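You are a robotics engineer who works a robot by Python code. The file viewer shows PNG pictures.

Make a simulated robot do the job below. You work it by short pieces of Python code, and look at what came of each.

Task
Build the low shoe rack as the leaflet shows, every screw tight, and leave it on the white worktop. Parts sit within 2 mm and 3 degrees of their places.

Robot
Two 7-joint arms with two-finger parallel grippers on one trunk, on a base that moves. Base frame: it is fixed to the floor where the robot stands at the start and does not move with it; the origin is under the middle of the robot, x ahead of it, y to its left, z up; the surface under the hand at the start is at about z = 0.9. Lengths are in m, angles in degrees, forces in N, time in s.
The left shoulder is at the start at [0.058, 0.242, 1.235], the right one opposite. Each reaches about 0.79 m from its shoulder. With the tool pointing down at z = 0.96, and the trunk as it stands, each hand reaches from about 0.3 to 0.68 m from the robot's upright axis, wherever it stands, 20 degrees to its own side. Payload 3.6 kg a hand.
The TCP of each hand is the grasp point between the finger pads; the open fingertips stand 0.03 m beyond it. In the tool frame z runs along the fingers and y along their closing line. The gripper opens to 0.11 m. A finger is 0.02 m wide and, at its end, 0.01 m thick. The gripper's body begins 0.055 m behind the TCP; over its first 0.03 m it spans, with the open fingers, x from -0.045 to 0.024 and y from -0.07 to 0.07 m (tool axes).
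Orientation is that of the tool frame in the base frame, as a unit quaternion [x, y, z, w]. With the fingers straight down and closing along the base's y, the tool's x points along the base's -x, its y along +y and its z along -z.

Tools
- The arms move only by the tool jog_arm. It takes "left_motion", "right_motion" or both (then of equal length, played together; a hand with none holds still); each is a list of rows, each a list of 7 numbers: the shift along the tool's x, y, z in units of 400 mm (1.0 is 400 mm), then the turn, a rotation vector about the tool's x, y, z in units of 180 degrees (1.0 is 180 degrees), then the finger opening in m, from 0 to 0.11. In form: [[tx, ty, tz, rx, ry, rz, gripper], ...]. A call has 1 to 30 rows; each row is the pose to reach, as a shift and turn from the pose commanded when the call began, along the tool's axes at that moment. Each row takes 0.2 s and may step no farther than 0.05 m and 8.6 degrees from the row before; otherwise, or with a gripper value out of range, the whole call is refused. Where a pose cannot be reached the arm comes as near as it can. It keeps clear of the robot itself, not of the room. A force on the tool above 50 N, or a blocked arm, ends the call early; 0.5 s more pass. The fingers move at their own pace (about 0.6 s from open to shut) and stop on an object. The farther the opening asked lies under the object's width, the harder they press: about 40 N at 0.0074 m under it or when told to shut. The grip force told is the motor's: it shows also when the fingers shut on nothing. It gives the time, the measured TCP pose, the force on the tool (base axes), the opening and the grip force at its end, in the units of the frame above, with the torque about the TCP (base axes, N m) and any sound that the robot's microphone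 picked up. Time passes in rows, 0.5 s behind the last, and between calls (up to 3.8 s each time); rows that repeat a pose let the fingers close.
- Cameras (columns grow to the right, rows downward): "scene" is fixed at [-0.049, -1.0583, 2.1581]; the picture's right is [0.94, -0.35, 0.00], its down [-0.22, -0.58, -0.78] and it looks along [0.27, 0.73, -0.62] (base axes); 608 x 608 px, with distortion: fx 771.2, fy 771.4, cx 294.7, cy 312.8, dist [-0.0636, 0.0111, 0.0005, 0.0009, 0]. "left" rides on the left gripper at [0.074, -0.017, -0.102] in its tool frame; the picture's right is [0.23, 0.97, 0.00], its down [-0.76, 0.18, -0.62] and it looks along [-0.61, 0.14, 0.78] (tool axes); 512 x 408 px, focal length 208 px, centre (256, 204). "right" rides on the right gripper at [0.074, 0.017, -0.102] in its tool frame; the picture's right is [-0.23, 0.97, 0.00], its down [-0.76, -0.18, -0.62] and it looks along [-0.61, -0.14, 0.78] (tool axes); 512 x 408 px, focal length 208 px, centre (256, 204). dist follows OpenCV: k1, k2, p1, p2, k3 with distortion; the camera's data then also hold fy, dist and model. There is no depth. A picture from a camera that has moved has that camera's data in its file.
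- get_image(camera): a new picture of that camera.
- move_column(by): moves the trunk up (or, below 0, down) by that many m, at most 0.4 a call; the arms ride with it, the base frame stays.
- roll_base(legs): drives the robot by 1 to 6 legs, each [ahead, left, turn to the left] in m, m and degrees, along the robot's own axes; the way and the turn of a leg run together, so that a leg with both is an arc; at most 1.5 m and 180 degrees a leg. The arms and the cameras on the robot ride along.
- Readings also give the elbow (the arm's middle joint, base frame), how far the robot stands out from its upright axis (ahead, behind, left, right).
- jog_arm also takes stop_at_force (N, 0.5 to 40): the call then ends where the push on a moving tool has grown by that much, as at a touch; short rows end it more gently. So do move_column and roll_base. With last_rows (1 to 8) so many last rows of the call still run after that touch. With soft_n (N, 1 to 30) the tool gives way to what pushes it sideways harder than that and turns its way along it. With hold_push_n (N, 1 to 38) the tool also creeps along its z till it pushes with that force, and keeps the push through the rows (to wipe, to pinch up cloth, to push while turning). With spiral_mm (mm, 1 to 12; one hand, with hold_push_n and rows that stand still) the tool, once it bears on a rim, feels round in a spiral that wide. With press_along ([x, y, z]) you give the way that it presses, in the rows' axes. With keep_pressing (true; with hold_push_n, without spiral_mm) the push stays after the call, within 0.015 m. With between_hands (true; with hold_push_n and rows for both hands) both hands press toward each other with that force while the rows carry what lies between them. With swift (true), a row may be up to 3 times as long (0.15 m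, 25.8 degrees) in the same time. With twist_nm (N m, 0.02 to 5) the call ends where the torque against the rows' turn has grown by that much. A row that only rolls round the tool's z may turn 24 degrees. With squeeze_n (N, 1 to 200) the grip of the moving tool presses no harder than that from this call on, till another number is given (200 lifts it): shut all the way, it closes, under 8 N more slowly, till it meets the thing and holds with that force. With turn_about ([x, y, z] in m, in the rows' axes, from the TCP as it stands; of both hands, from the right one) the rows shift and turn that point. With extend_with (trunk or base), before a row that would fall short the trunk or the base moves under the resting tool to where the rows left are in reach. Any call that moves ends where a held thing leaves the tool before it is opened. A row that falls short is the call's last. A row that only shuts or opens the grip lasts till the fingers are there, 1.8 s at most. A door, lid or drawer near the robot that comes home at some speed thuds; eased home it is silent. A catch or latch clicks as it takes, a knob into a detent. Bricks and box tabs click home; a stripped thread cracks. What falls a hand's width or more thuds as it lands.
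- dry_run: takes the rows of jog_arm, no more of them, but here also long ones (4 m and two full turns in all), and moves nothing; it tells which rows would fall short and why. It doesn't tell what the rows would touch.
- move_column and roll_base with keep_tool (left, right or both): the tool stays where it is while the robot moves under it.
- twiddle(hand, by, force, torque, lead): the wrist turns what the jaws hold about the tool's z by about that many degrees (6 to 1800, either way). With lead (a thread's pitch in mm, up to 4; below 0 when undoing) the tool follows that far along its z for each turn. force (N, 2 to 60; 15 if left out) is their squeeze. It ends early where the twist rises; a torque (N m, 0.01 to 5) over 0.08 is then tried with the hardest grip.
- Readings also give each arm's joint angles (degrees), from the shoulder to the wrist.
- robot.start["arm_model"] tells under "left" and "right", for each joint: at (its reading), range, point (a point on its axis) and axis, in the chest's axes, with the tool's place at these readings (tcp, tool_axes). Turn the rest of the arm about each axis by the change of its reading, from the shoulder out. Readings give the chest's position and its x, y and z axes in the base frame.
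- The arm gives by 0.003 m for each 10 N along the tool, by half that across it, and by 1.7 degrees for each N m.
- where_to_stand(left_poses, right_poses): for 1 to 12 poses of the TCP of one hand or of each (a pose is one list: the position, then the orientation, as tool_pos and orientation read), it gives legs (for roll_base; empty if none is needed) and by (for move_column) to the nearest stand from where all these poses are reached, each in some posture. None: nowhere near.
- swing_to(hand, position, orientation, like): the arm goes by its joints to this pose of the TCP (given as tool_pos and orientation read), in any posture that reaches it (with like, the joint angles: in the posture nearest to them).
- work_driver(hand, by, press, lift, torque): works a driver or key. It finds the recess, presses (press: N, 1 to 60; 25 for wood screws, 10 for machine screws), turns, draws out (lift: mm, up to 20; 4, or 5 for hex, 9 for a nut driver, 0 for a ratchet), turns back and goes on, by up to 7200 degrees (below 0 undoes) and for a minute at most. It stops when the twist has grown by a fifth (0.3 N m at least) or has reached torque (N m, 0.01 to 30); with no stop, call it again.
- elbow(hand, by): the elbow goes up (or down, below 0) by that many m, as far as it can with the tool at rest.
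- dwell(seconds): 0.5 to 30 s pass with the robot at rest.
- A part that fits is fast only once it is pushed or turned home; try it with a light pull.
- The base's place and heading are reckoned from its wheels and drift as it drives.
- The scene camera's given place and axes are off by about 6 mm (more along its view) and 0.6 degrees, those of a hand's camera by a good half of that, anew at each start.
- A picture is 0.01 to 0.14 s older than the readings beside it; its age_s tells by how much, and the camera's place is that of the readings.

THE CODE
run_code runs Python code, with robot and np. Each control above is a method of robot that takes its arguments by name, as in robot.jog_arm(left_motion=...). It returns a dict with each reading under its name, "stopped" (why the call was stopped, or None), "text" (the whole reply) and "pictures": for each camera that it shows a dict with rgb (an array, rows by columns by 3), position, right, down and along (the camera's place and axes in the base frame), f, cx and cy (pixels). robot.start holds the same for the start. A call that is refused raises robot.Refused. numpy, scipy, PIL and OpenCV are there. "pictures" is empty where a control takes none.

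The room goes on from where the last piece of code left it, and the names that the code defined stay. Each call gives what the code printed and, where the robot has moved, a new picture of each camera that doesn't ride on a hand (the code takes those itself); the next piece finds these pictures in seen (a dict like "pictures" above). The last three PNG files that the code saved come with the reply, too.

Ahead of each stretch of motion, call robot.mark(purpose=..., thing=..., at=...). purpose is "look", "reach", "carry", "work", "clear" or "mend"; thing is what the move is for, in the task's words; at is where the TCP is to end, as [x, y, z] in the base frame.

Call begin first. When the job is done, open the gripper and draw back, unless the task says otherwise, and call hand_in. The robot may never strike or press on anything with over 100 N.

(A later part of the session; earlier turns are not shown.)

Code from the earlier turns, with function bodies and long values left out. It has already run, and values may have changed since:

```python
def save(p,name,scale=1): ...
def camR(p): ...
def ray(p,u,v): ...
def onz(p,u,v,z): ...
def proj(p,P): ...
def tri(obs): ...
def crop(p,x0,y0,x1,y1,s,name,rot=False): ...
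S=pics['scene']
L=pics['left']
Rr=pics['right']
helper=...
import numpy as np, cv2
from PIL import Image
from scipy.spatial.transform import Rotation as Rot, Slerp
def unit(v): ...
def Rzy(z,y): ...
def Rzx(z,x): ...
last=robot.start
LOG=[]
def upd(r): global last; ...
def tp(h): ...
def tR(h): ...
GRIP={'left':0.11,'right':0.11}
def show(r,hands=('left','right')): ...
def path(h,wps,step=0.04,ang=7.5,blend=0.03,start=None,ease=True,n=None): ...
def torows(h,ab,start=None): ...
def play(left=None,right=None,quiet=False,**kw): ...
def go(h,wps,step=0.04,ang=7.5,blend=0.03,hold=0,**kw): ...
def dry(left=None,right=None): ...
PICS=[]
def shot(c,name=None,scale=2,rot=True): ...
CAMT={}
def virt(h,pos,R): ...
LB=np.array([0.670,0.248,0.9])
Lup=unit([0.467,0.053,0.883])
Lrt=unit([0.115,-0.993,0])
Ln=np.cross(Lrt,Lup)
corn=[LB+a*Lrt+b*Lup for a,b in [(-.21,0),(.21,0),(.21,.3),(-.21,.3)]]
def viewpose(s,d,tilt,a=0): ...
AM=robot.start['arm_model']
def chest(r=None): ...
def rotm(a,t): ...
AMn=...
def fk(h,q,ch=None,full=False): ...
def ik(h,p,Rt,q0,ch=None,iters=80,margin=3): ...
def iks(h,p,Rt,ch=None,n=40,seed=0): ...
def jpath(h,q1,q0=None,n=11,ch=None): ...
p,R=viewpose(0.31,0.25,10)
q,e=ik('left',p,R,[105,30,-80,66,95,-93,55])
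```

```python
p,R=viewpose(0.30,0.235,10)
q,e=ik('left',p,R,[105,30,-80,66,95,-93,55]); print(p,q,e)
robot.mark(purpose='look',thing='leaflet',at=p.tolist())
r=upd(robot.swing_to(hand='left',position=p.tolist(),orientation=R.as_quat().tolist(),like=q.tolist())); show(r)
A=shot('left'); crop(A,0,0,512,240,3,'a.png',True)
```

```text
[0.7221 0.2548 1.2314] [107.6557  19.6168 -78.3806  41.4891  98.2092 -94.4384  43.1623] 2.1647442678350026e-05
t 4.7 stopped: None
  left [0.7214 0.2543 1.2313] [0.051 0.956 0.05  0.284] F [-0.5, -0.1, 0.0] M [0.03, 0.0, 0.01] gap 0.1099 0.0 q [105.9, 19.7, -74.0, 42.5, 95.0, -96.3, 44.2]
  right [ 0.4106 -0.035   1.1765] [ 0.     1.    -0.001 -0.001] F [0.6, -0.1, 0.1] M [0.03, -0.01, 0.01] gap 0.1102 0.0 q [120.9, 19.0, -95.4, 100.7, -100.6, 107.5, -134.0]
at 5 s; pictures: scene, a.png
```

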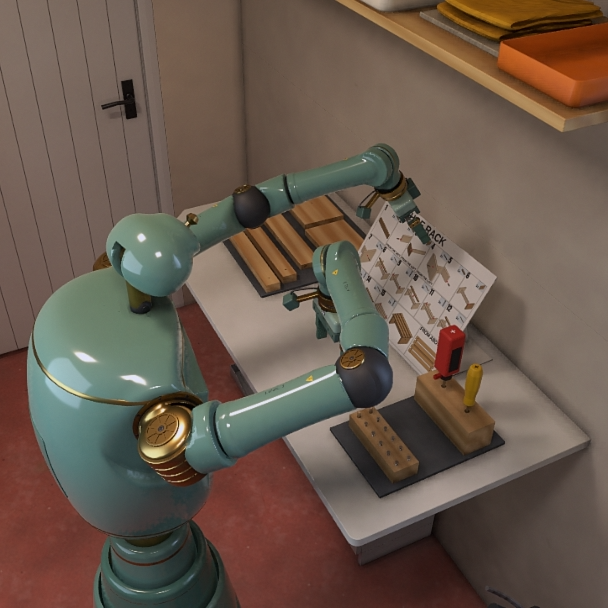

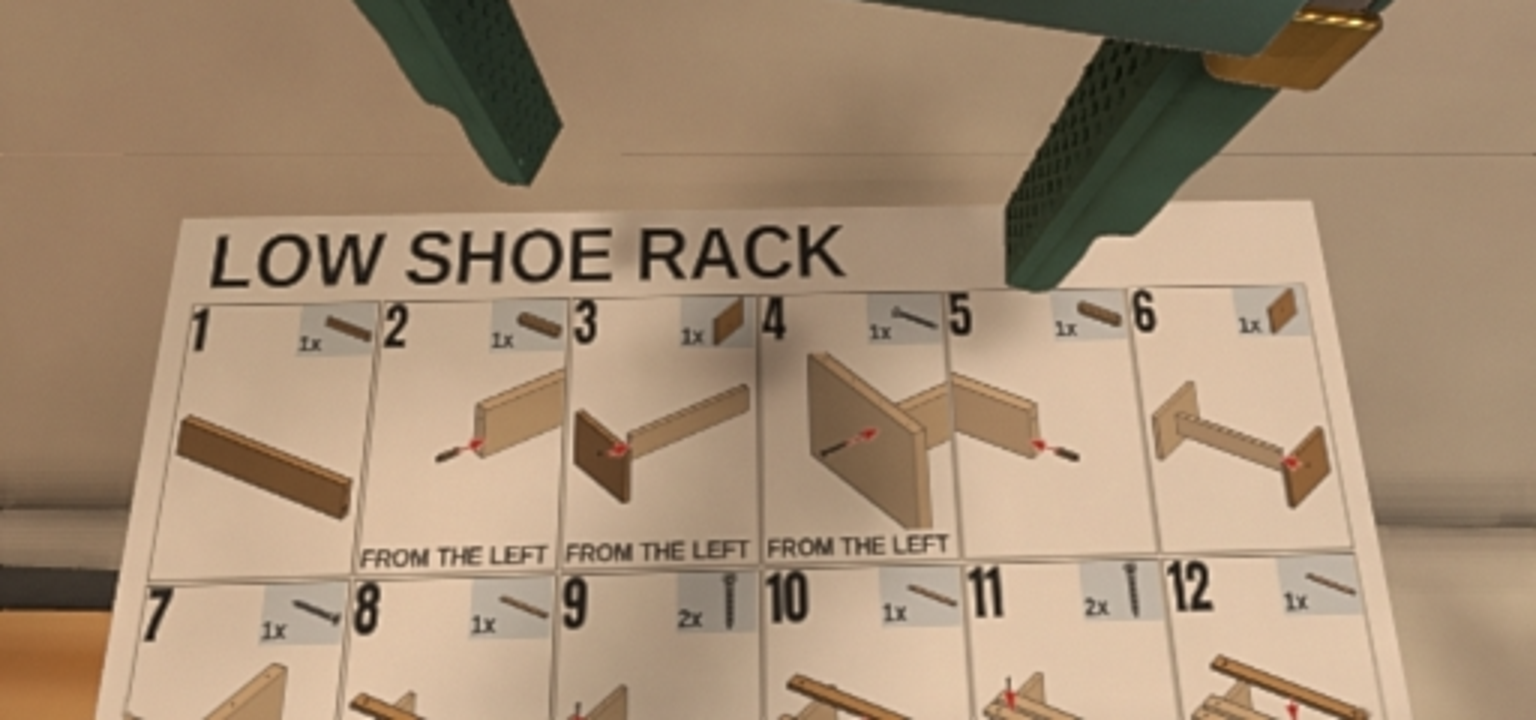

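```python
def avg(c,n=6):
    ps=[robot.get_image(camera=c)['pictures'][c] for i in range(n)]
    p=dict(ps[-1]); p['rgb']=np.mean([np.asarray(x['rgb'],float) for x in ps],0).round().astype(np.uint8)
    p['cam']=c
    if c!='scene': p['tp']=tp(c); p['tR']=tR(c)
    PICS.append(p); p['id']=len(PICS)-1
    return p
A=avg('left'); S1=avg('scene')
crop(A,256,40,466,150,7,'a.png',True)
crop(A,55,40,265,150,7,'b.png',True)
crop(S1,190,170,380,310,6,'c.png')
```

```text
at 5 s; pictures: a.png, b.png, c.png
```

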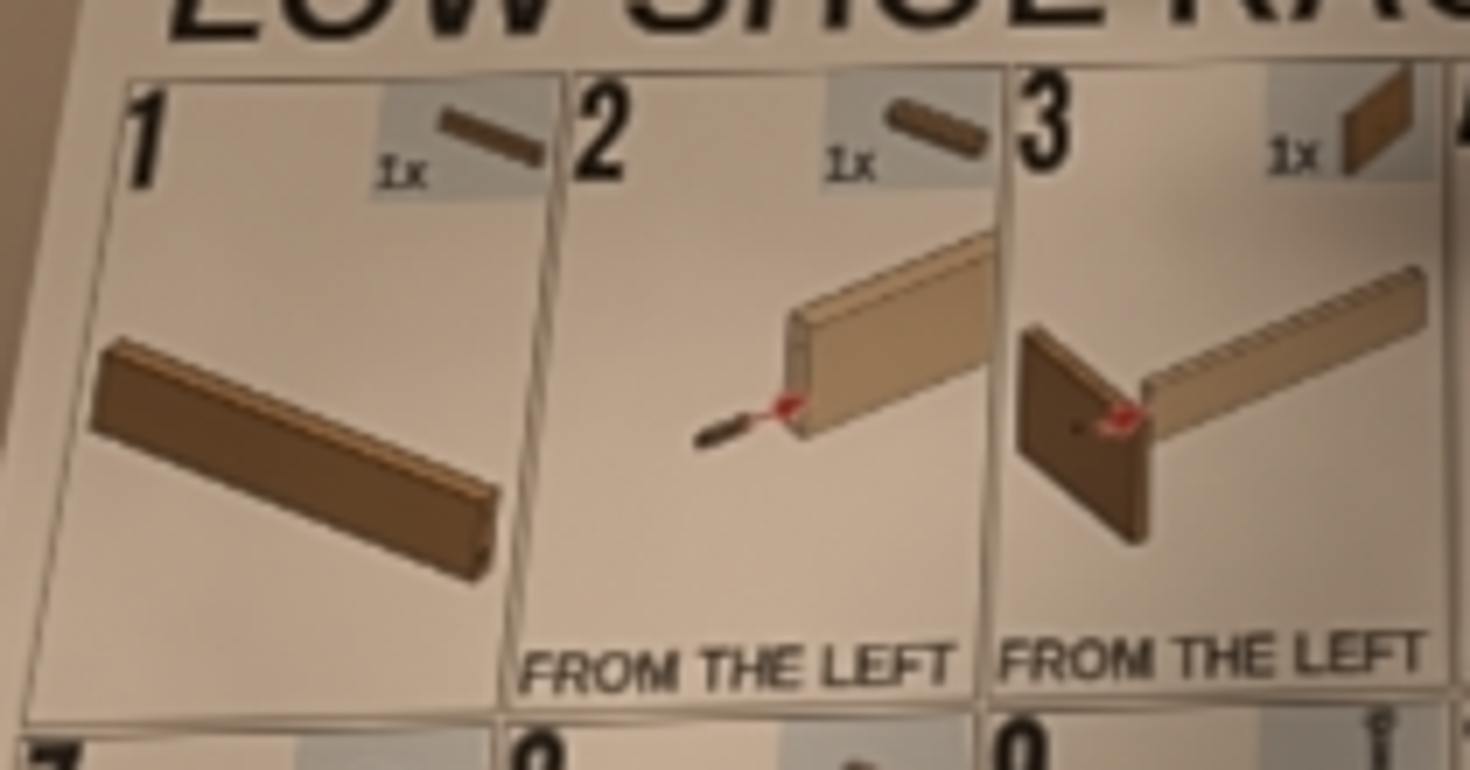

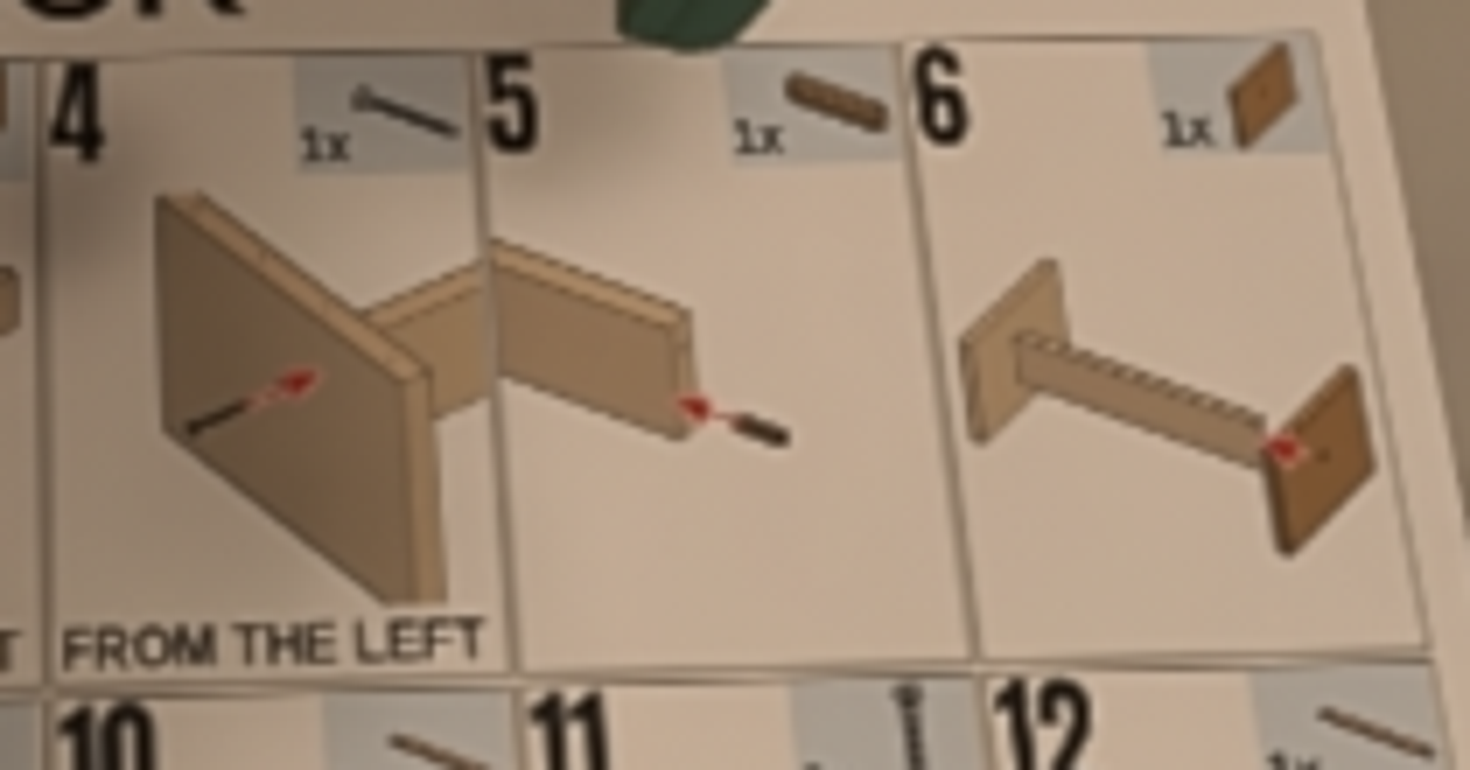

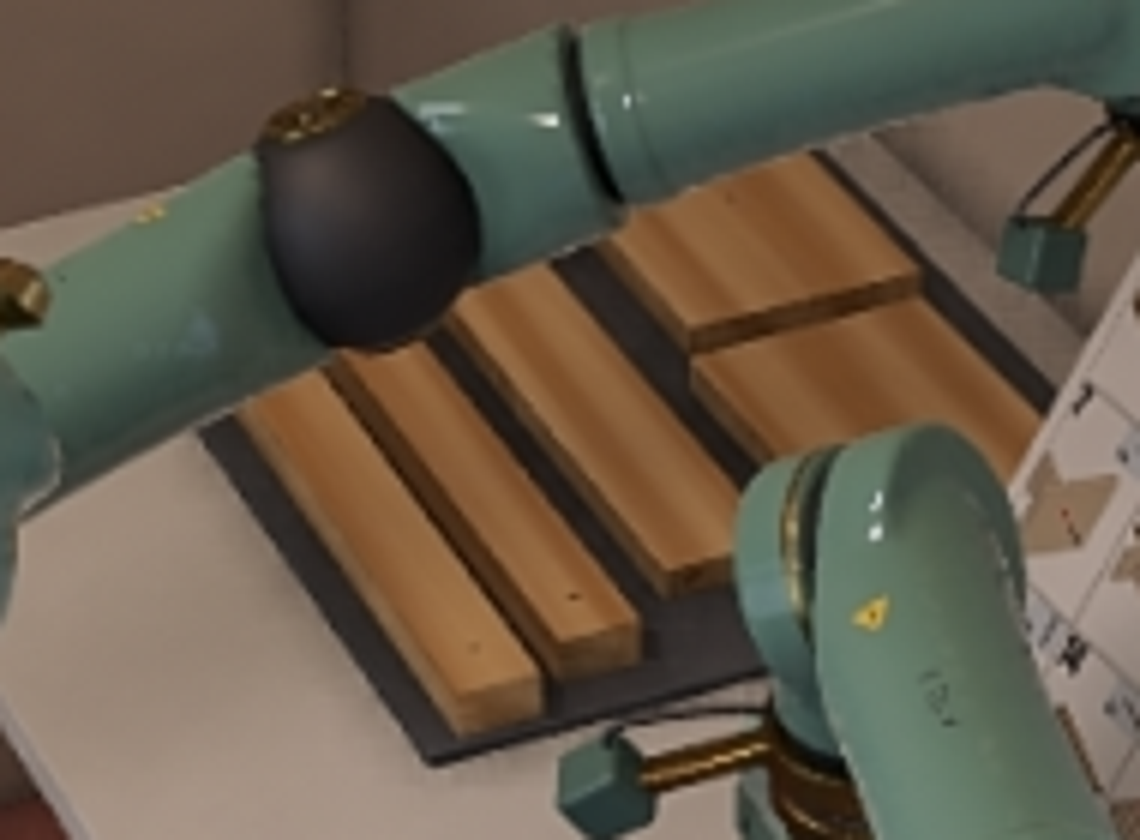

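```python
p,R=viewpose(0.165,0.215,10)
print(p,(p+R.apply([0,0,0.03])-LB)@Ln)
robot.mark(purpose='look',thing='leaflet',at=p.tolist())
go('left',[(p,R)])
B=avg('left'); crop(B,0,0,512,240,3,'c.png',True)
crop(B,250,0,490,200,6,'a.png',True)
crop(B,30,0,270,200,6,'b.png',True)
```

```text
[0.6767 0.2497 1.1029] 0.0629818605155796
t 6.1 stopped: None
  left [0.6795 0.2505 1.1008] [0.057 0.956 0.051 0.282] F [0.0, -0.5, 0.2] M [0.03, 0.01, -0.01] gap 0.1099 0.0 q [92.7, 33.8, -79.3, 72.7, 86.7, -88.3, 59.2]
  | left joints allow a turn about the tool's z of: [230.0, -110.0]
at 6 s; pictures: scene, c.png, a.png, b.png
```

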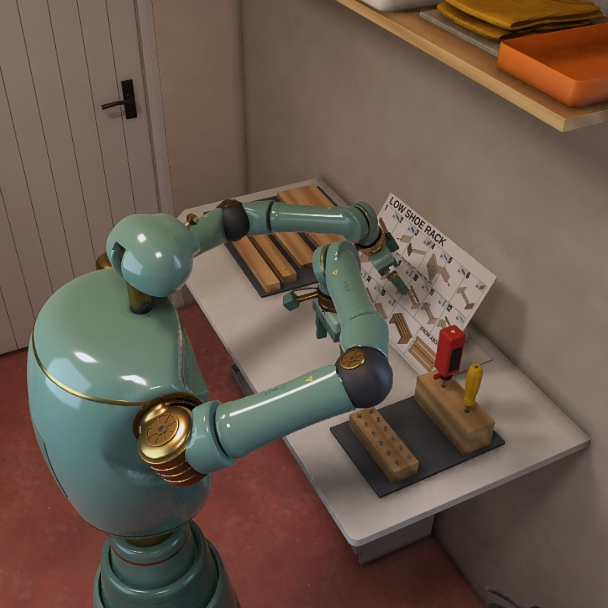

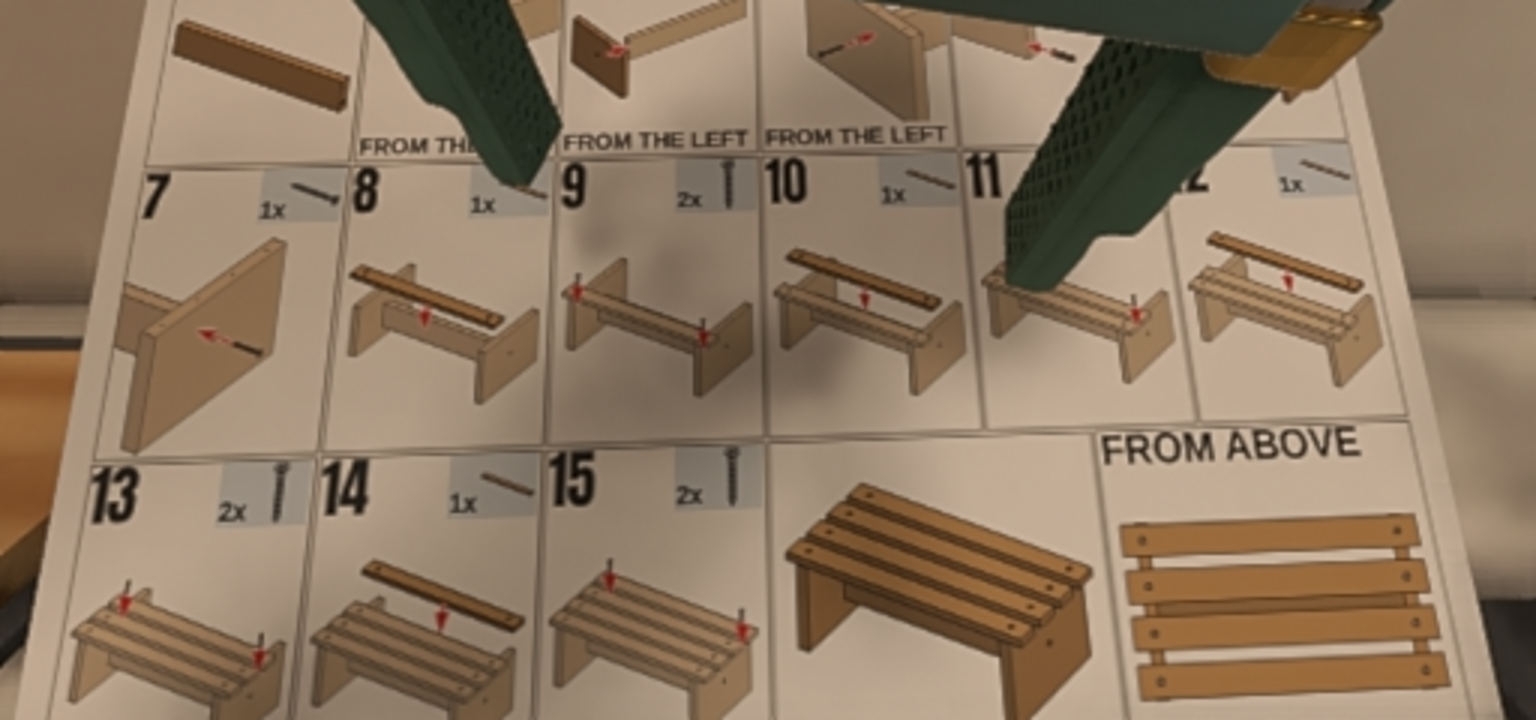

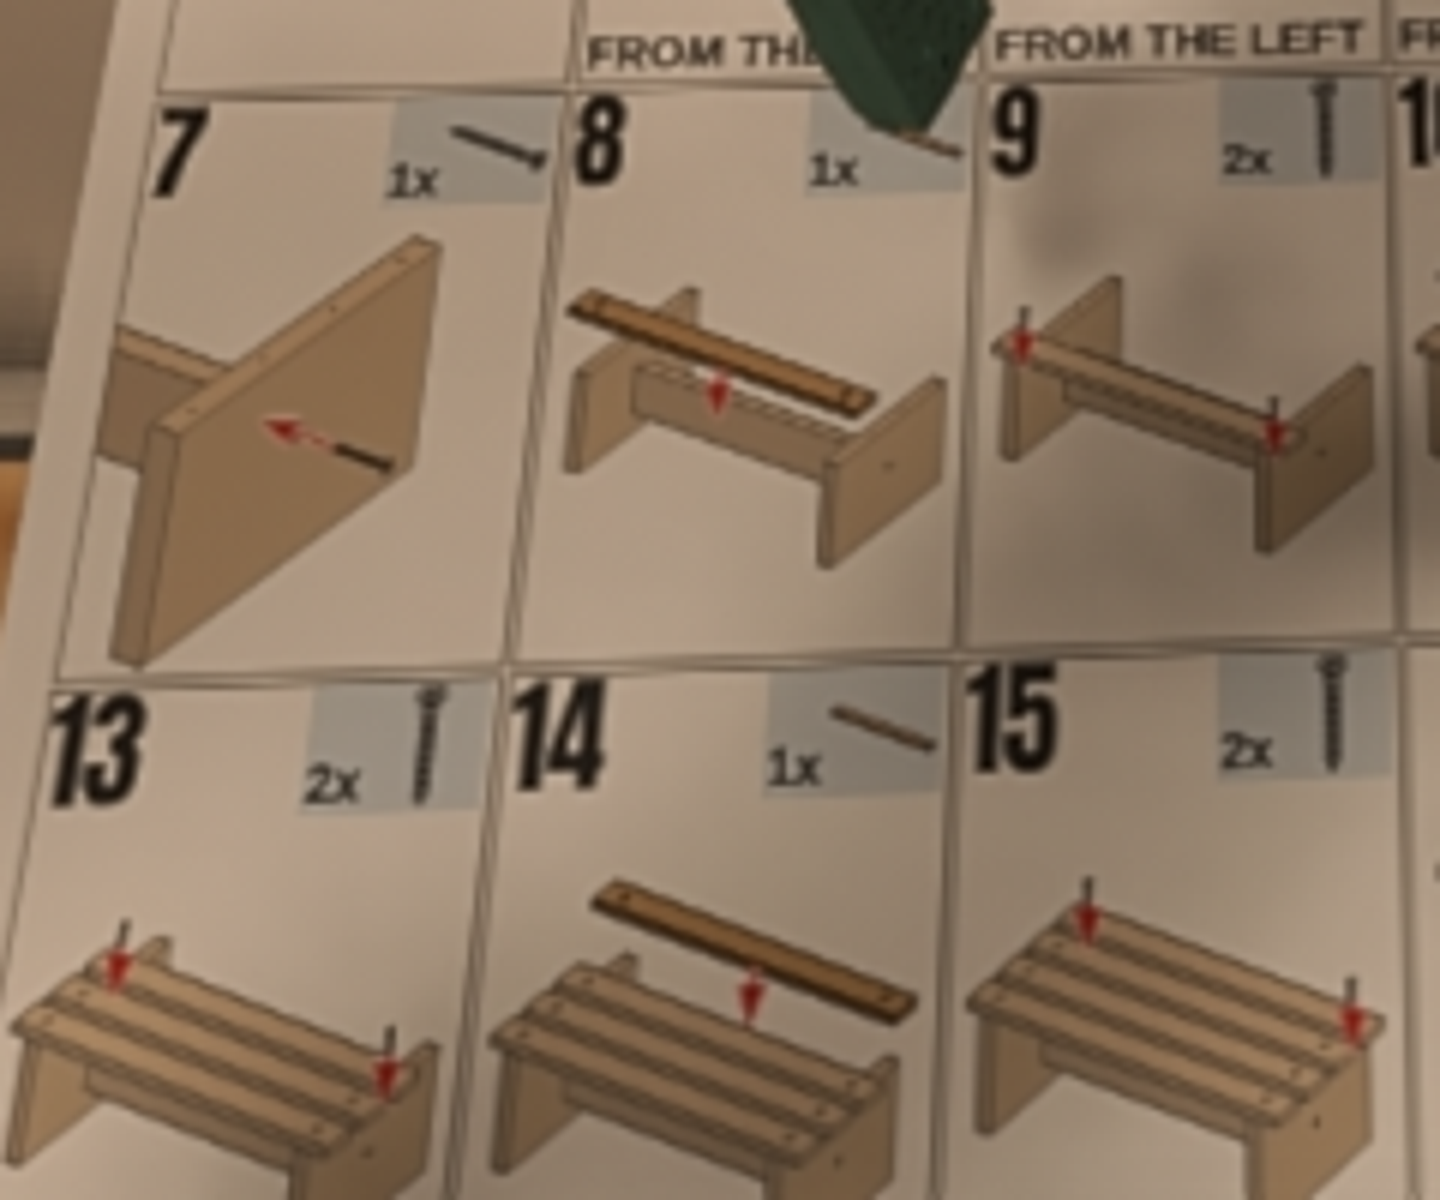

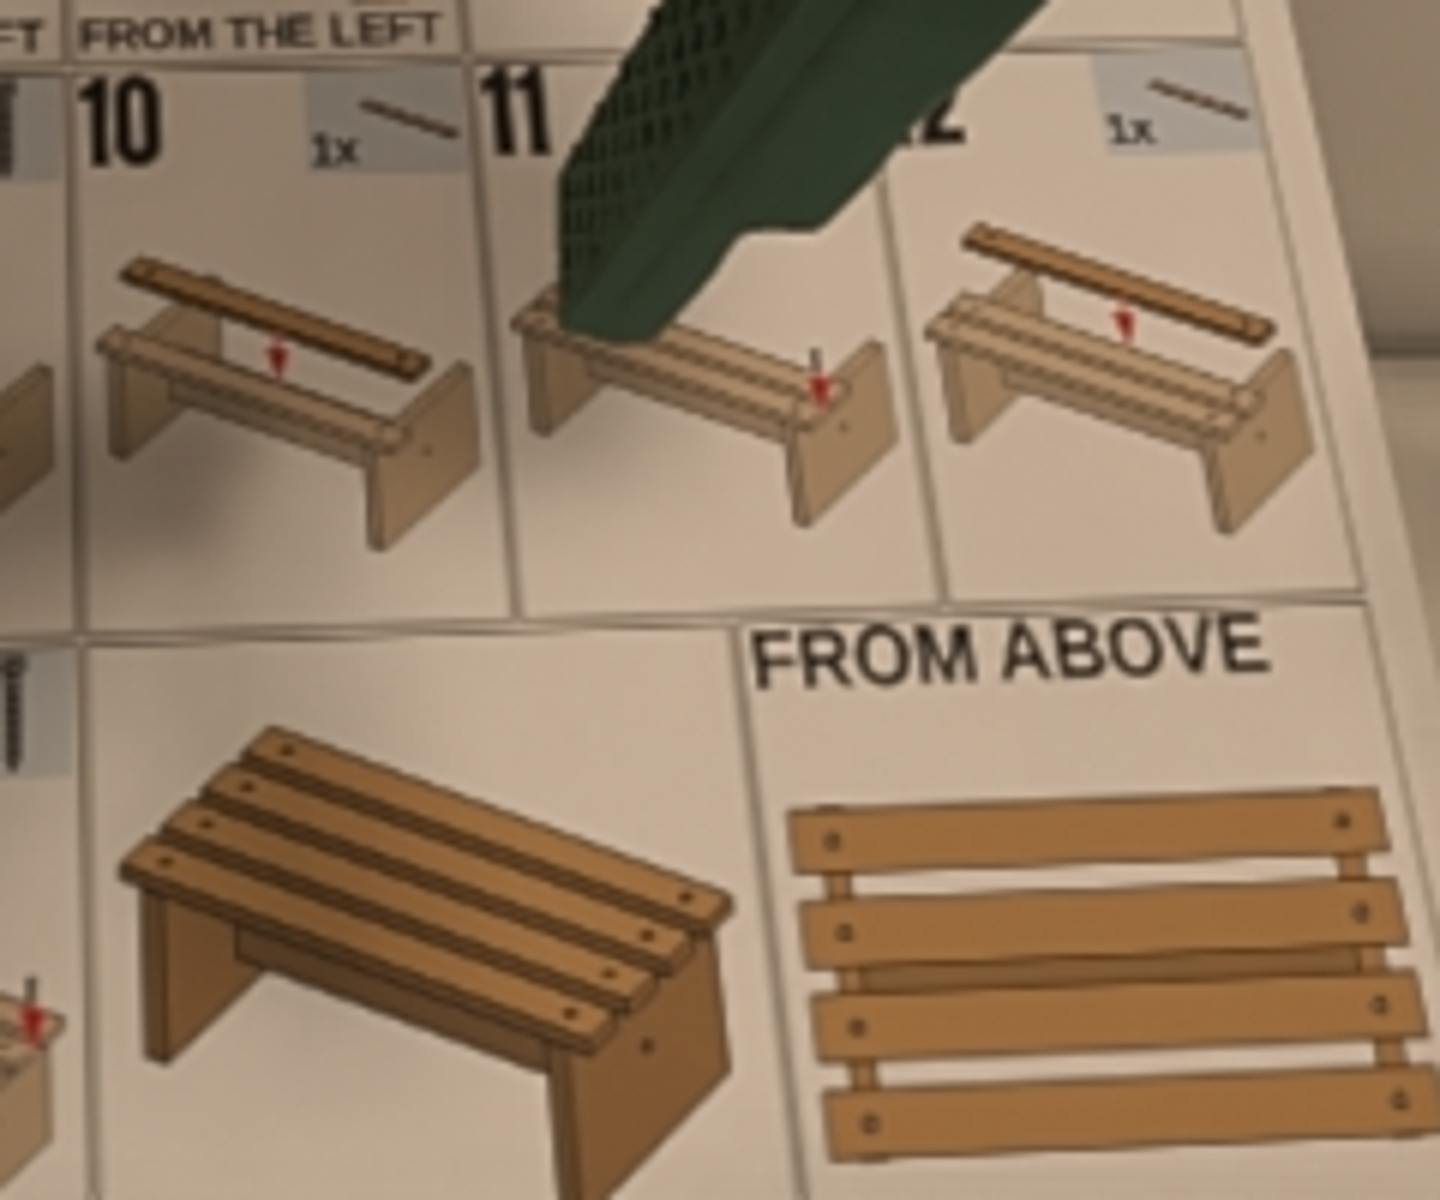

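```python
S2=avg('scene')
def cs(x,y): return (190+x/6,170+y/6)
for z in [0.92]:
    for n,pts in dict(sideA=[(525,137),(738,86),(918,268),(690,328)],sideB=[(693,355),(915,296)],rail=[(668,572)],slat1=[(148,240),(457,697),(541,675),(474,648)],slat2=[(556,642),(640,620),(574,597),(285,224)],holeA=[(730,197)]).items():
        print(n,[onz(S,*cs(*q),z) for q in pts])
def cl(x,y): return (270+(1210-x)/5,120+(850-y)/5)
for n,z,pts in [('rail',0.922,[(258,308),(347,222),(1032,290),(995,392)]),('slat2',0.93,[(35,408),(112,340),(1058,446),(1028,533),(132,379),(969,480)]),('slat1',0.93,[(56,490),(965,619),(1062,580),(1030,683)]),('side',0.922,[(316,160),(1160,253)])]:
    P=np.array([onz(L,*cl(*q),z) for q in pts]); print(n,P, np.linalg.norm(np.diff(P,axis=0),axis=1))
crop(S2,260,170,380,270,10,'a.png')
crop(B,440,0,512,200,5,'b.png',True)
```

```text
sideA [array([0.6596, 0.9961, 0.92  ]), array([0.7867, 1.0079, 0.92  ]), array([0.8033, 0.7992, 0.92  ]), array([0.6732, 0.7862, 0.92  ])]
sideB [array([0.6655, 0.7621, 0.92  ]), array([0.7911, 0.7747, 0.92  ])]
rail [array([0.5869, 0.5908, 0.92  ])]
slat1 [array([0.4416, 0.9644, 0.92  ]), array([0.4634, 0.5327, 0.92  ]), array([0.5043, 0.5352, 0.92  ]), array([0.4827, 0.5655, 0.92  ])]
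slat2 [array([0.5193, 0.5568, 0.92  ]), array([0.5612, 0.5595, 0.92  ]), array([0.5391, 0.5872, 0.92  ]), array([0.5127, 0.9548, 0.92  ])]
holeA [array([0.7392, 0.8991, 0.92  ])]
rail [[0.5458 0.9161 0.922 ]
 [0.6056 0.9229 0.922 ]
 [0.6372 0.5768 0.922 ]
 [0.575  0.5689 0.922 ]] [0.0602 0.3475 0.0626]
slat2 [[0.4713 0.9447 0.93  ]
 [0.5097 0.9489 0.93  ]
 [0.5482 0.5289 0.93  ]
 [0.5069 0.5251 0.93  ]
 [0.4933 0.9202 0.93  ]
 [0.5246 0.5566 0.93  ]] [0.0387 0.4218 0.0415 0.3953 0.365 ]
slat1 [[0.44   0.8974 0.93  ]
 [0.4681 0.5332 0.93  ]
 [0.4907 0.5056 0.93  ]
 [0.4506 0.5019 0.93  ]] [0.3653 0.0357 0.0403]
side [[0.6437 0.9768 0.922 ]
 [0.6749 0.5267 0.922 ]] [0.4512]
at 6 s; pictures: a.png, b.png
```

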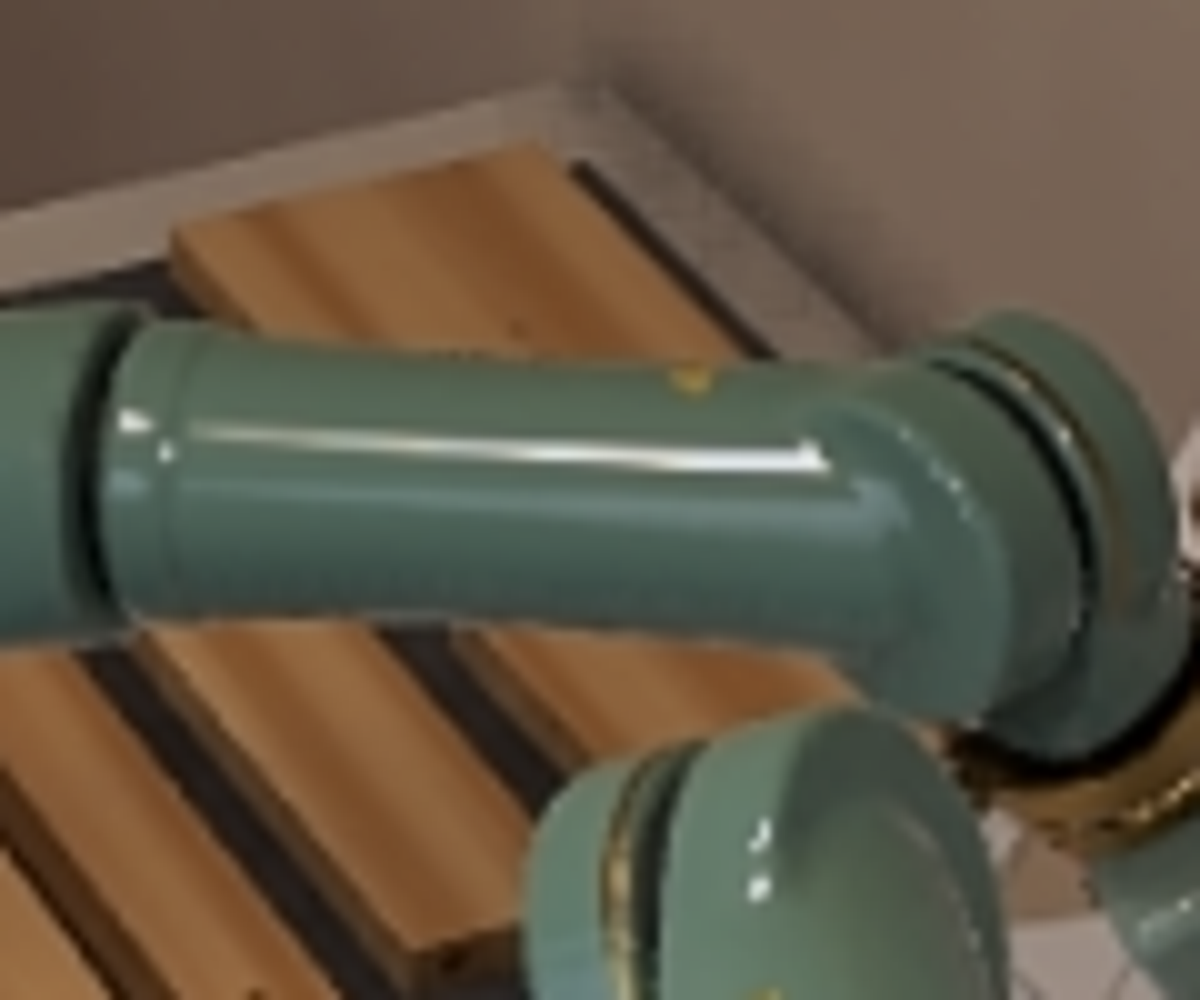

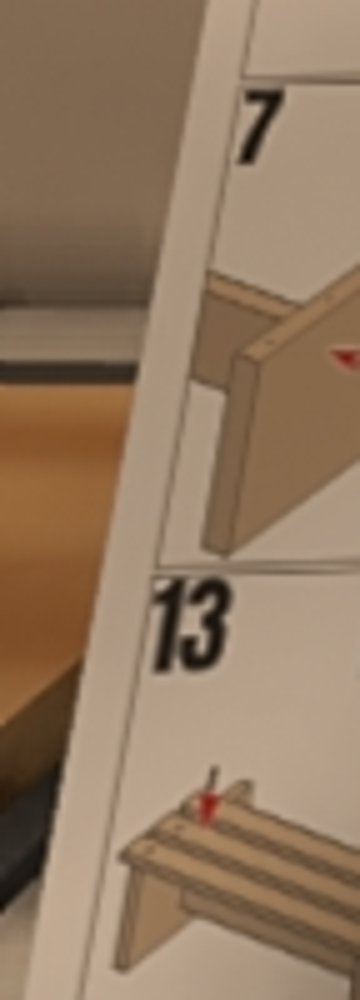

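```python
for n,(u,v) in dict(foot1=(360,564),foot1b=(432,535),foot2=(240,395),wall0=(0,353),wall1=(196,303),wallR=(432,537),wallR2=(485,597)).items(): print(n,onz(S,u,v,0))
for z in [1.55,1.6,1.65,1.7,1.75]: print(z,onz(S,562,121,z),onz(S,608,108,z),onz(S,338,0,z))
print('wheel',onz(Rr,150,25,0.3),onz(Rr,90,80,0.3))
print(tri([(S,347,543),(Rr,102,98)]))
TH=np.radians(5.7); U=np.array([np.cos(TH),np.sin(TH),0]); V=np.array([-np.sin(TH),np.cos(TH),0]); Z=np.array([0,0,1.])
def P7(p,R): return [float(x) for x in p]+[float(x) for x in R.as_quat()]
Rdn=Rzy(-Z,V)
tests={'edge':[P7([0.70,1.08,0.913],Rzx(-V,-U)),P7([0.69,1.17,0.913],Rzx(-V,-U))],
 'edge2':[P7([0.70,1.08,0.913],Rzx(-V,U))],
 'pushB':[P7([0.74,0.52,0.94],Rzy(-Z,U)),P7([0.72,0.85,0.94],Rzy(-Z,U))],
 'rail':[P7([0.59,0.75,0.94],Rzy(-Z,U))]}
for k,v in tests.items():
    r=robot.where_to_stand(left_poses=v); print(k,r['text'])
crop(S,200,330,500,608,4,'a.png')
```

```text
foot1 [0.6432 0.1974 0.    ]
foot1b [0.9119 0.2138 0.    ]
foot2 [0.5131 1.066  0.    ]
wall0 [-0.372   1.6623  0.    ]
wall1 [0.5019 1.7053 0.    ]
wallR [0.9082 0.2068 0.    ]
wallR2 [ 0.9569 -0.0482  0.    ]
1.55 [0.888  0.0216 1.55  ] [1.0108 0.042  1.55  ] [0.7884 0.8576 1.55  ]
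1.6 [ 0.8109 -0.0672  1.6   ] [ 0.9237 -0.0484  1.6   ] [0.7195 0.7001 1.6   ]
1.65 [ 0.7339 -0.156   1.65  ] [ 0.8365 -0.1389  1.65  ] [0.6507 0.5425 1.65  ]
1.7 [ 0.6569 -0.2448  1.7   ] [ 0.7494 -0.2294  1.7   ] [0.5818 0.385  1.7   ]
1.75 [ 0.5798 -0.3336  1.75  ] [ 0.6622 -0.3199  1.75  ] [0.513  0.2275 1.75  ]
wheel [ 0.2148 -0.3784  0.3   ] [ 0.313  -0.7077  0.3   ]
(array([ 0.3512, -0.2792,  0.906 ]), [array([ 1.5, -0.4]), array([-0.7, -2. ])])
edge legs: [[0.3, 1.125, 0.0]]
by: 0.0
edge2 legs: [[0.3, 1.125, 0.0]]
by: 0.0
pushB legs: [[0.15, 0.45, 0.0], [0.0, 0.0, -30.0]]
by: 0.0
rail legs: [[0.225, 0.15, 0.0]]
by: 0.0
at 6 s; pictures: scene, a.png
```

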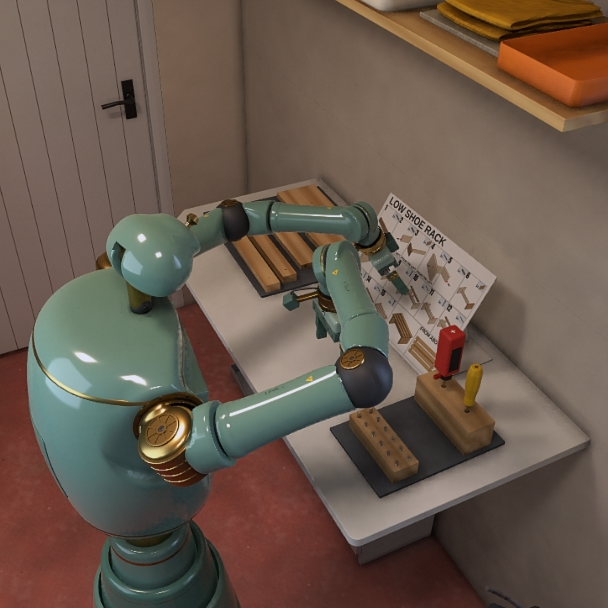

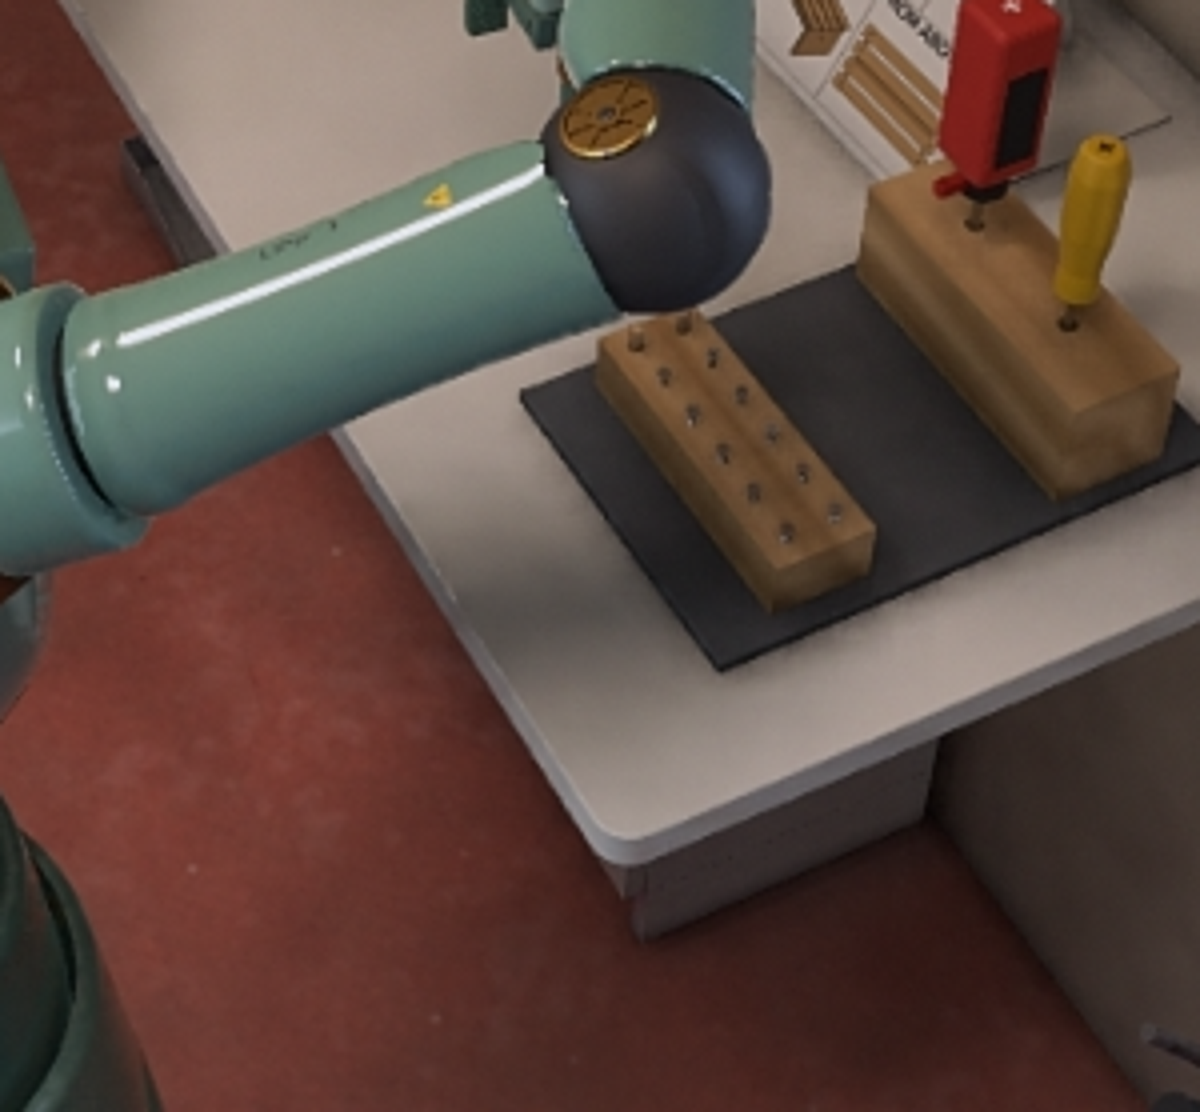

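```python
def ony(p,u,v,y):
    d=ray(p,u,v); o=np.array(p['position']); return o+d*(y-o[1])/d[1]
im=Image.fromarray(S2['rgb']).crop((0,190,304,608)).resize((912,1254),Image.BICUBIC)
from PIL import ImageDraw
d=ImageDraw.Draw(im)
for z,col in [(0.7,'blue'),(0.8,'cyan'),(0.9,'red'),(1.0,'yellow'),(1.1,'white')]:
    for rad in (0.15,):
        t=np.linspace(0,2*np.pi,60); q=proj(S,np.c_[rad*np.cos(t),rad*np.sin(t),np.full(60,z)]); q=(q-[0,190])*3
        d.line([tuple(x) for x in q],fill=col)
im.save('a.png')
for u,v in [(213,470),(207,390),(205,510),(185,535),(222,575),(240,606),(30,370),(85,520)]: print((u,v),ony(S,u,v,0),ony(S,u,v,-0.08))
```

```text
(213, 470) [0.1618 0.     0.8847] [ 0.1458 -0.08    0.981 ]
(207, 390) [0.1662 0.     1.1187] [ 0.1499 -0.08    1.1973]
(205, 510) [0.1346 0.     0.7602] [ 0.1207 -0.08    0.8659]
(185, 535) [0.0827 0.     0.6928] [ 0.0727 -0.08    0.8036]
(222, 575) [0.1566 0.     0.4929] [ 0.1411 -0.08    0.6188]
(240, 606) [0.1947 0.     0.329 ] [ 0.1763 -0.08    0.4673]
(30, 370) [-0.1363  0.      1.2681] [-0.1297 -0.08    1.3354]
(85, 520) [-0.1162  0.      0.8404] [-0.1111 -0.08    0.94  ]
at 6 s; pictures: a.png
```

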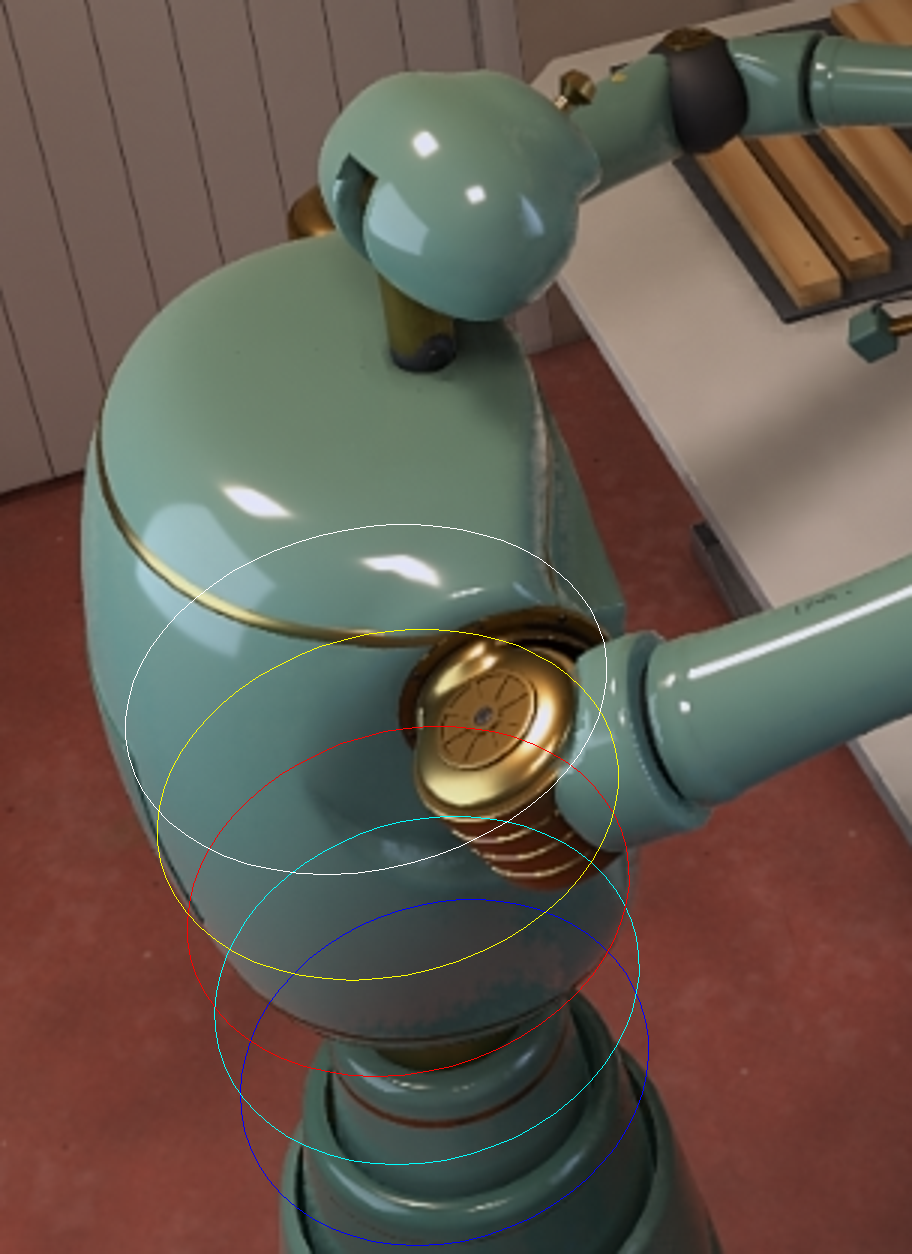

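```python
def T(u,v,z): return u*U+v*V+z*Z
def toT(p): p=np.asarray(p); return np.stack([p@U,p@V,p@Z],-1)
c0,C0=chest(robot.start)
def chs(u,v,dz=0,hd=5.7):
    Rz=Rot.from_euler('z',hd,degrees=True).as_matrix()
    return T(u,v,dz)+Rz@c0,Rz@C0
def seq(h,poses,ch,q0,verbose=True,sub=6):
    q=np.array(q0,float); out=[]; rg=AMn[h]['rg']; mid=rg.mean(1); half=(rg[:,1]-rg[:,0])/2
    x,Rm=fk(h,q,ch); prev=(x,Rot.from_matrix(Rm))
    for p,R in poses:
        sl=Slerp([0,1],Rot.concatenate([prev[1],R])); worst=0
        for t in np.linspace(0,1,sub+1)[1:]:
            pp=prev[0]+(p-prev[0])*t
            for k in range(4):
                x,Rm,pts,axs=fk(h,q,ch,True); J=np.vstack([np.cross(axs,x-pts).T,axs.T]); n=np.linalg.svd(J)[2][-1]
                g=-((q-mid)/half)**5; q=q+n*np.clip(n@g*20,-3,3)
                q,e=ik(h,pp,sl(t),q,ch,iters=30)
            worst=max(worst,e)
        prev=(p,R); out.append((q.copy(),worst))
        if verbose: print(np.round(q),'err %.4f'%worst,'elbow',toT(fk(h,q,ch,True)[2][3]))
    return out
ch=chs(0.11,0.76)
for nm,xv in (('cam down',-V),('cam up',V)):
    R1=Rzx(-Z,xv); R2=Rot.from_rotvec(U*np.pi/2)*R1
    print(nm,R2.apply([0,0,1]),R2.apply([1,0,0]))
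    seq('right',[(T(0.55,0.55,1.15),R1),(T(0.663,0.684,0.94),R1),(T(0.62,0.68,1.12),R1),(T(0.43,0.70,1.12),R2),(T(0.43,0.70,1.075),R2)],ch,last['right_joint angles'])
    print(' all:'); 
    for m,q,e in iks('right',T(0.43,0.70,1.075),R2,ch)[:4]: print('   ',round(m),np.round(q),toT(e))
```

```text
cam down [-0.0993  0.9951  0.    ] [ 0.  0. -1.]
[ 150.   23. -137.  135. -104.   56. -169.] err 0.1590 elbow [0.3582 0.4163 1.4622]
[ 115.    8. -141.  101. -118.   40. -168.] err 0.1471 elbow [0.4698 0.4911 1.3146]
[ 143.    9. -140.  119. -101.   39. -169.] err 0.1374 elbow [0.3958 0.4864 1.4478]
[  96.   62. -117.  135. -140.  -27. -138.] err 0.1122 elbow [0.3378 0.2552 1.2222]
[  86.   60. -114.  130. -144.  -29. -140.] err 0.0001 elbow [0.3405 0.2603 1.1913]
 all:
    14 [ 66.  62. -91. 130.  -5.  26.  51.] [0.3141 0.255  1.1483]
    14 [ 64.  62. -89. 130.  -8.  26.  53.] [0.312  0.255  1.1448]
    14 [  91.   59. -121.  130.   27.   31.   18.] [0.3488 0.2641 1.2045]
    14 [ 42.  60. -64. 130. -39.  30.  80.] [0.283  0.2615 1.0969]
cam up [-0.0993  0.9951  0.    ] [0. 0. 1.]
[ 121.   46. -102.  109. -108.  110.  -65.] err 0.0000 elbow [0.3848 0.3125 1.3289]
[  93.   13. -106.   67. -112.   87.  -61.] err 0.0002 elbow [0.4774 0.4763 1.2097]
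[ 114.   20. -103.   84. -104.  103.  -61.] err 0.0000 elbow [0.4581 0.4404 1.3241]
[ 40.  59. -53. 135. -52.  31. -81.] err 0.0002 elbow [0.2823 0.2622 1.0952]
[ 30.  56. -50. 130. -55.  36. -89.] err 0.0002 elbow [0.2644 0.2726 1.0661]
 all:
    14 [  51.   62.  -74.  130.  -26.   27. -111.] [0.2958 0.2571 1.1181]
    14 [ 38.  59. -59. 130. -43.  31. -97.] [0.2775 0.2641 1.088 ]
    14 [ 34.  57. -54. 130. -49.  33. -92.] [0.2708 0.2682 1.0766]
    14 [ 14.  43. -29. 130. -79.  53. -77.] [0.2278 0.3153 1.0038]
at 6 s; pictures: none, as the robot has not moved
```

```python
def cr(x,y): return (320-x/7,240-y/7)
def cc(x,y): return (320+x/6,310+y/6)
for nm,a,b in [('blkFL',(352,735),(177,632)),('blkBR',(888,330),(593,912)),('blkFR',(1005,503),(443,972)),('dow1',(388,635),(234,612)),('matFL',(352,978),(61,712)),('matFR',(1100,683),(361,1125)),('s_f5',(937,457),(458,917))]:
    X,res=tri([(Rr,*cr(*a)),(S,*cc(*b))]); print(nm,X,res,toT(X))
print(onz(Rr,*cr(360,785),0.904))
R1=Rzx(-Z,V)
for yaw in (0,-30,-45):
    Rl=Rot.from_euler('z',yaw,degrees=True)*Rzy(-Z,V)
    print(yaw); seq('left',[(np.array([0.47,-0.01,1.06]),Rl),(np.array([0.47,-0.02,0.97]),Rl)],chest(),last['left_joint angles'])
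a=path('left',[(np.array([0.55,0.16,1.10]),Rot.from_euler('y',-15,degrees=True)*Rzy(-Z,V)),(np.array([0.48,-0.015,1.07]),Rzy(-Z,V),0.05)])
b=path('right',[(np.array([0.45,-0.27,1.17]),R1,0.085)])
print(len(a),len(b))
dry(left=[a[0]]*0+a+[a[-1]]*max(0,len(b)-len(a)),right=b+[b[-1]]*max(0,len(a)-len(b)))
```

```text
blkFL [ 0.458  -0.0247  0.9646] [array([0.3, 2.6]), array([-1.6,  0.8])] [ 0.4533 -0.0701  0.9646]
blkBR [ 0.5388 -0.1876  0.9568] [array([0.8, 2.5]), array([-2. ,  1.5])] [ 0.5175 -0.2402  0.9568]
blkFR [ 0.4807 -0.1933  0.9587] [array([0.6, 2.2]), array([-1.7,  1. ])] [ 0.4591 -0.2401  0.9587]
dow1 [ 0.4735 -0.0361  0.9791] [array([0.6, 3.1]), array([-1.9,  1.1])] [ 0.4676 -0.083   0.9791]
matFL [ 0.4178 -0.0158  0.9304] [array([0. , 2.9]), array([-1.8,  0.5])] [ 0.4142 -0.0572  0.9304]
matFR [ 0.444  -0.214   0.9205] [array([0.5, 2. ]), array([-1.6,  0.7])] [ 0.4206 -0.2571  0.9205]
s_f5 [ 0.493  -0.1789  0.9655] [array([0.6, 2. ]), array([-1.5,  1. ])] [ 0.4728 -0.227   0.9655]
[ 0.4634 -0.0251  0.904 ]
0
[ 100.    9.  -93.   85.  128. -107.  115.] err 0.0001 elbow [0.3948 0.2236 1.2566]
[  88.    7.  -93.   81.  115. -102.  113.] err 0.0000 elbow [0.3916 0.2115 1.1901]
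-30
[  98.    9.  -90.   85.  128. -110.   87.] err 0.0001 elbow [0.3953 0.2238 1.2465]
[  86.    7.  -90.   81.  114. -105.   84.] err 0.0000 elbow [0.39   0.212  1.1805]
-45
[  98.    9.  -89.   85.  127. -111.   73.] err 0.0001 elbow [0.3954 0.2238 1.2435]
[  86.    7.  -90.   81.  113. -106.   69.] err 0.0000 elbow [0.3897 0.212  1.1786]
10 13
every row is in reach
at 6 s; pictures: scene
```

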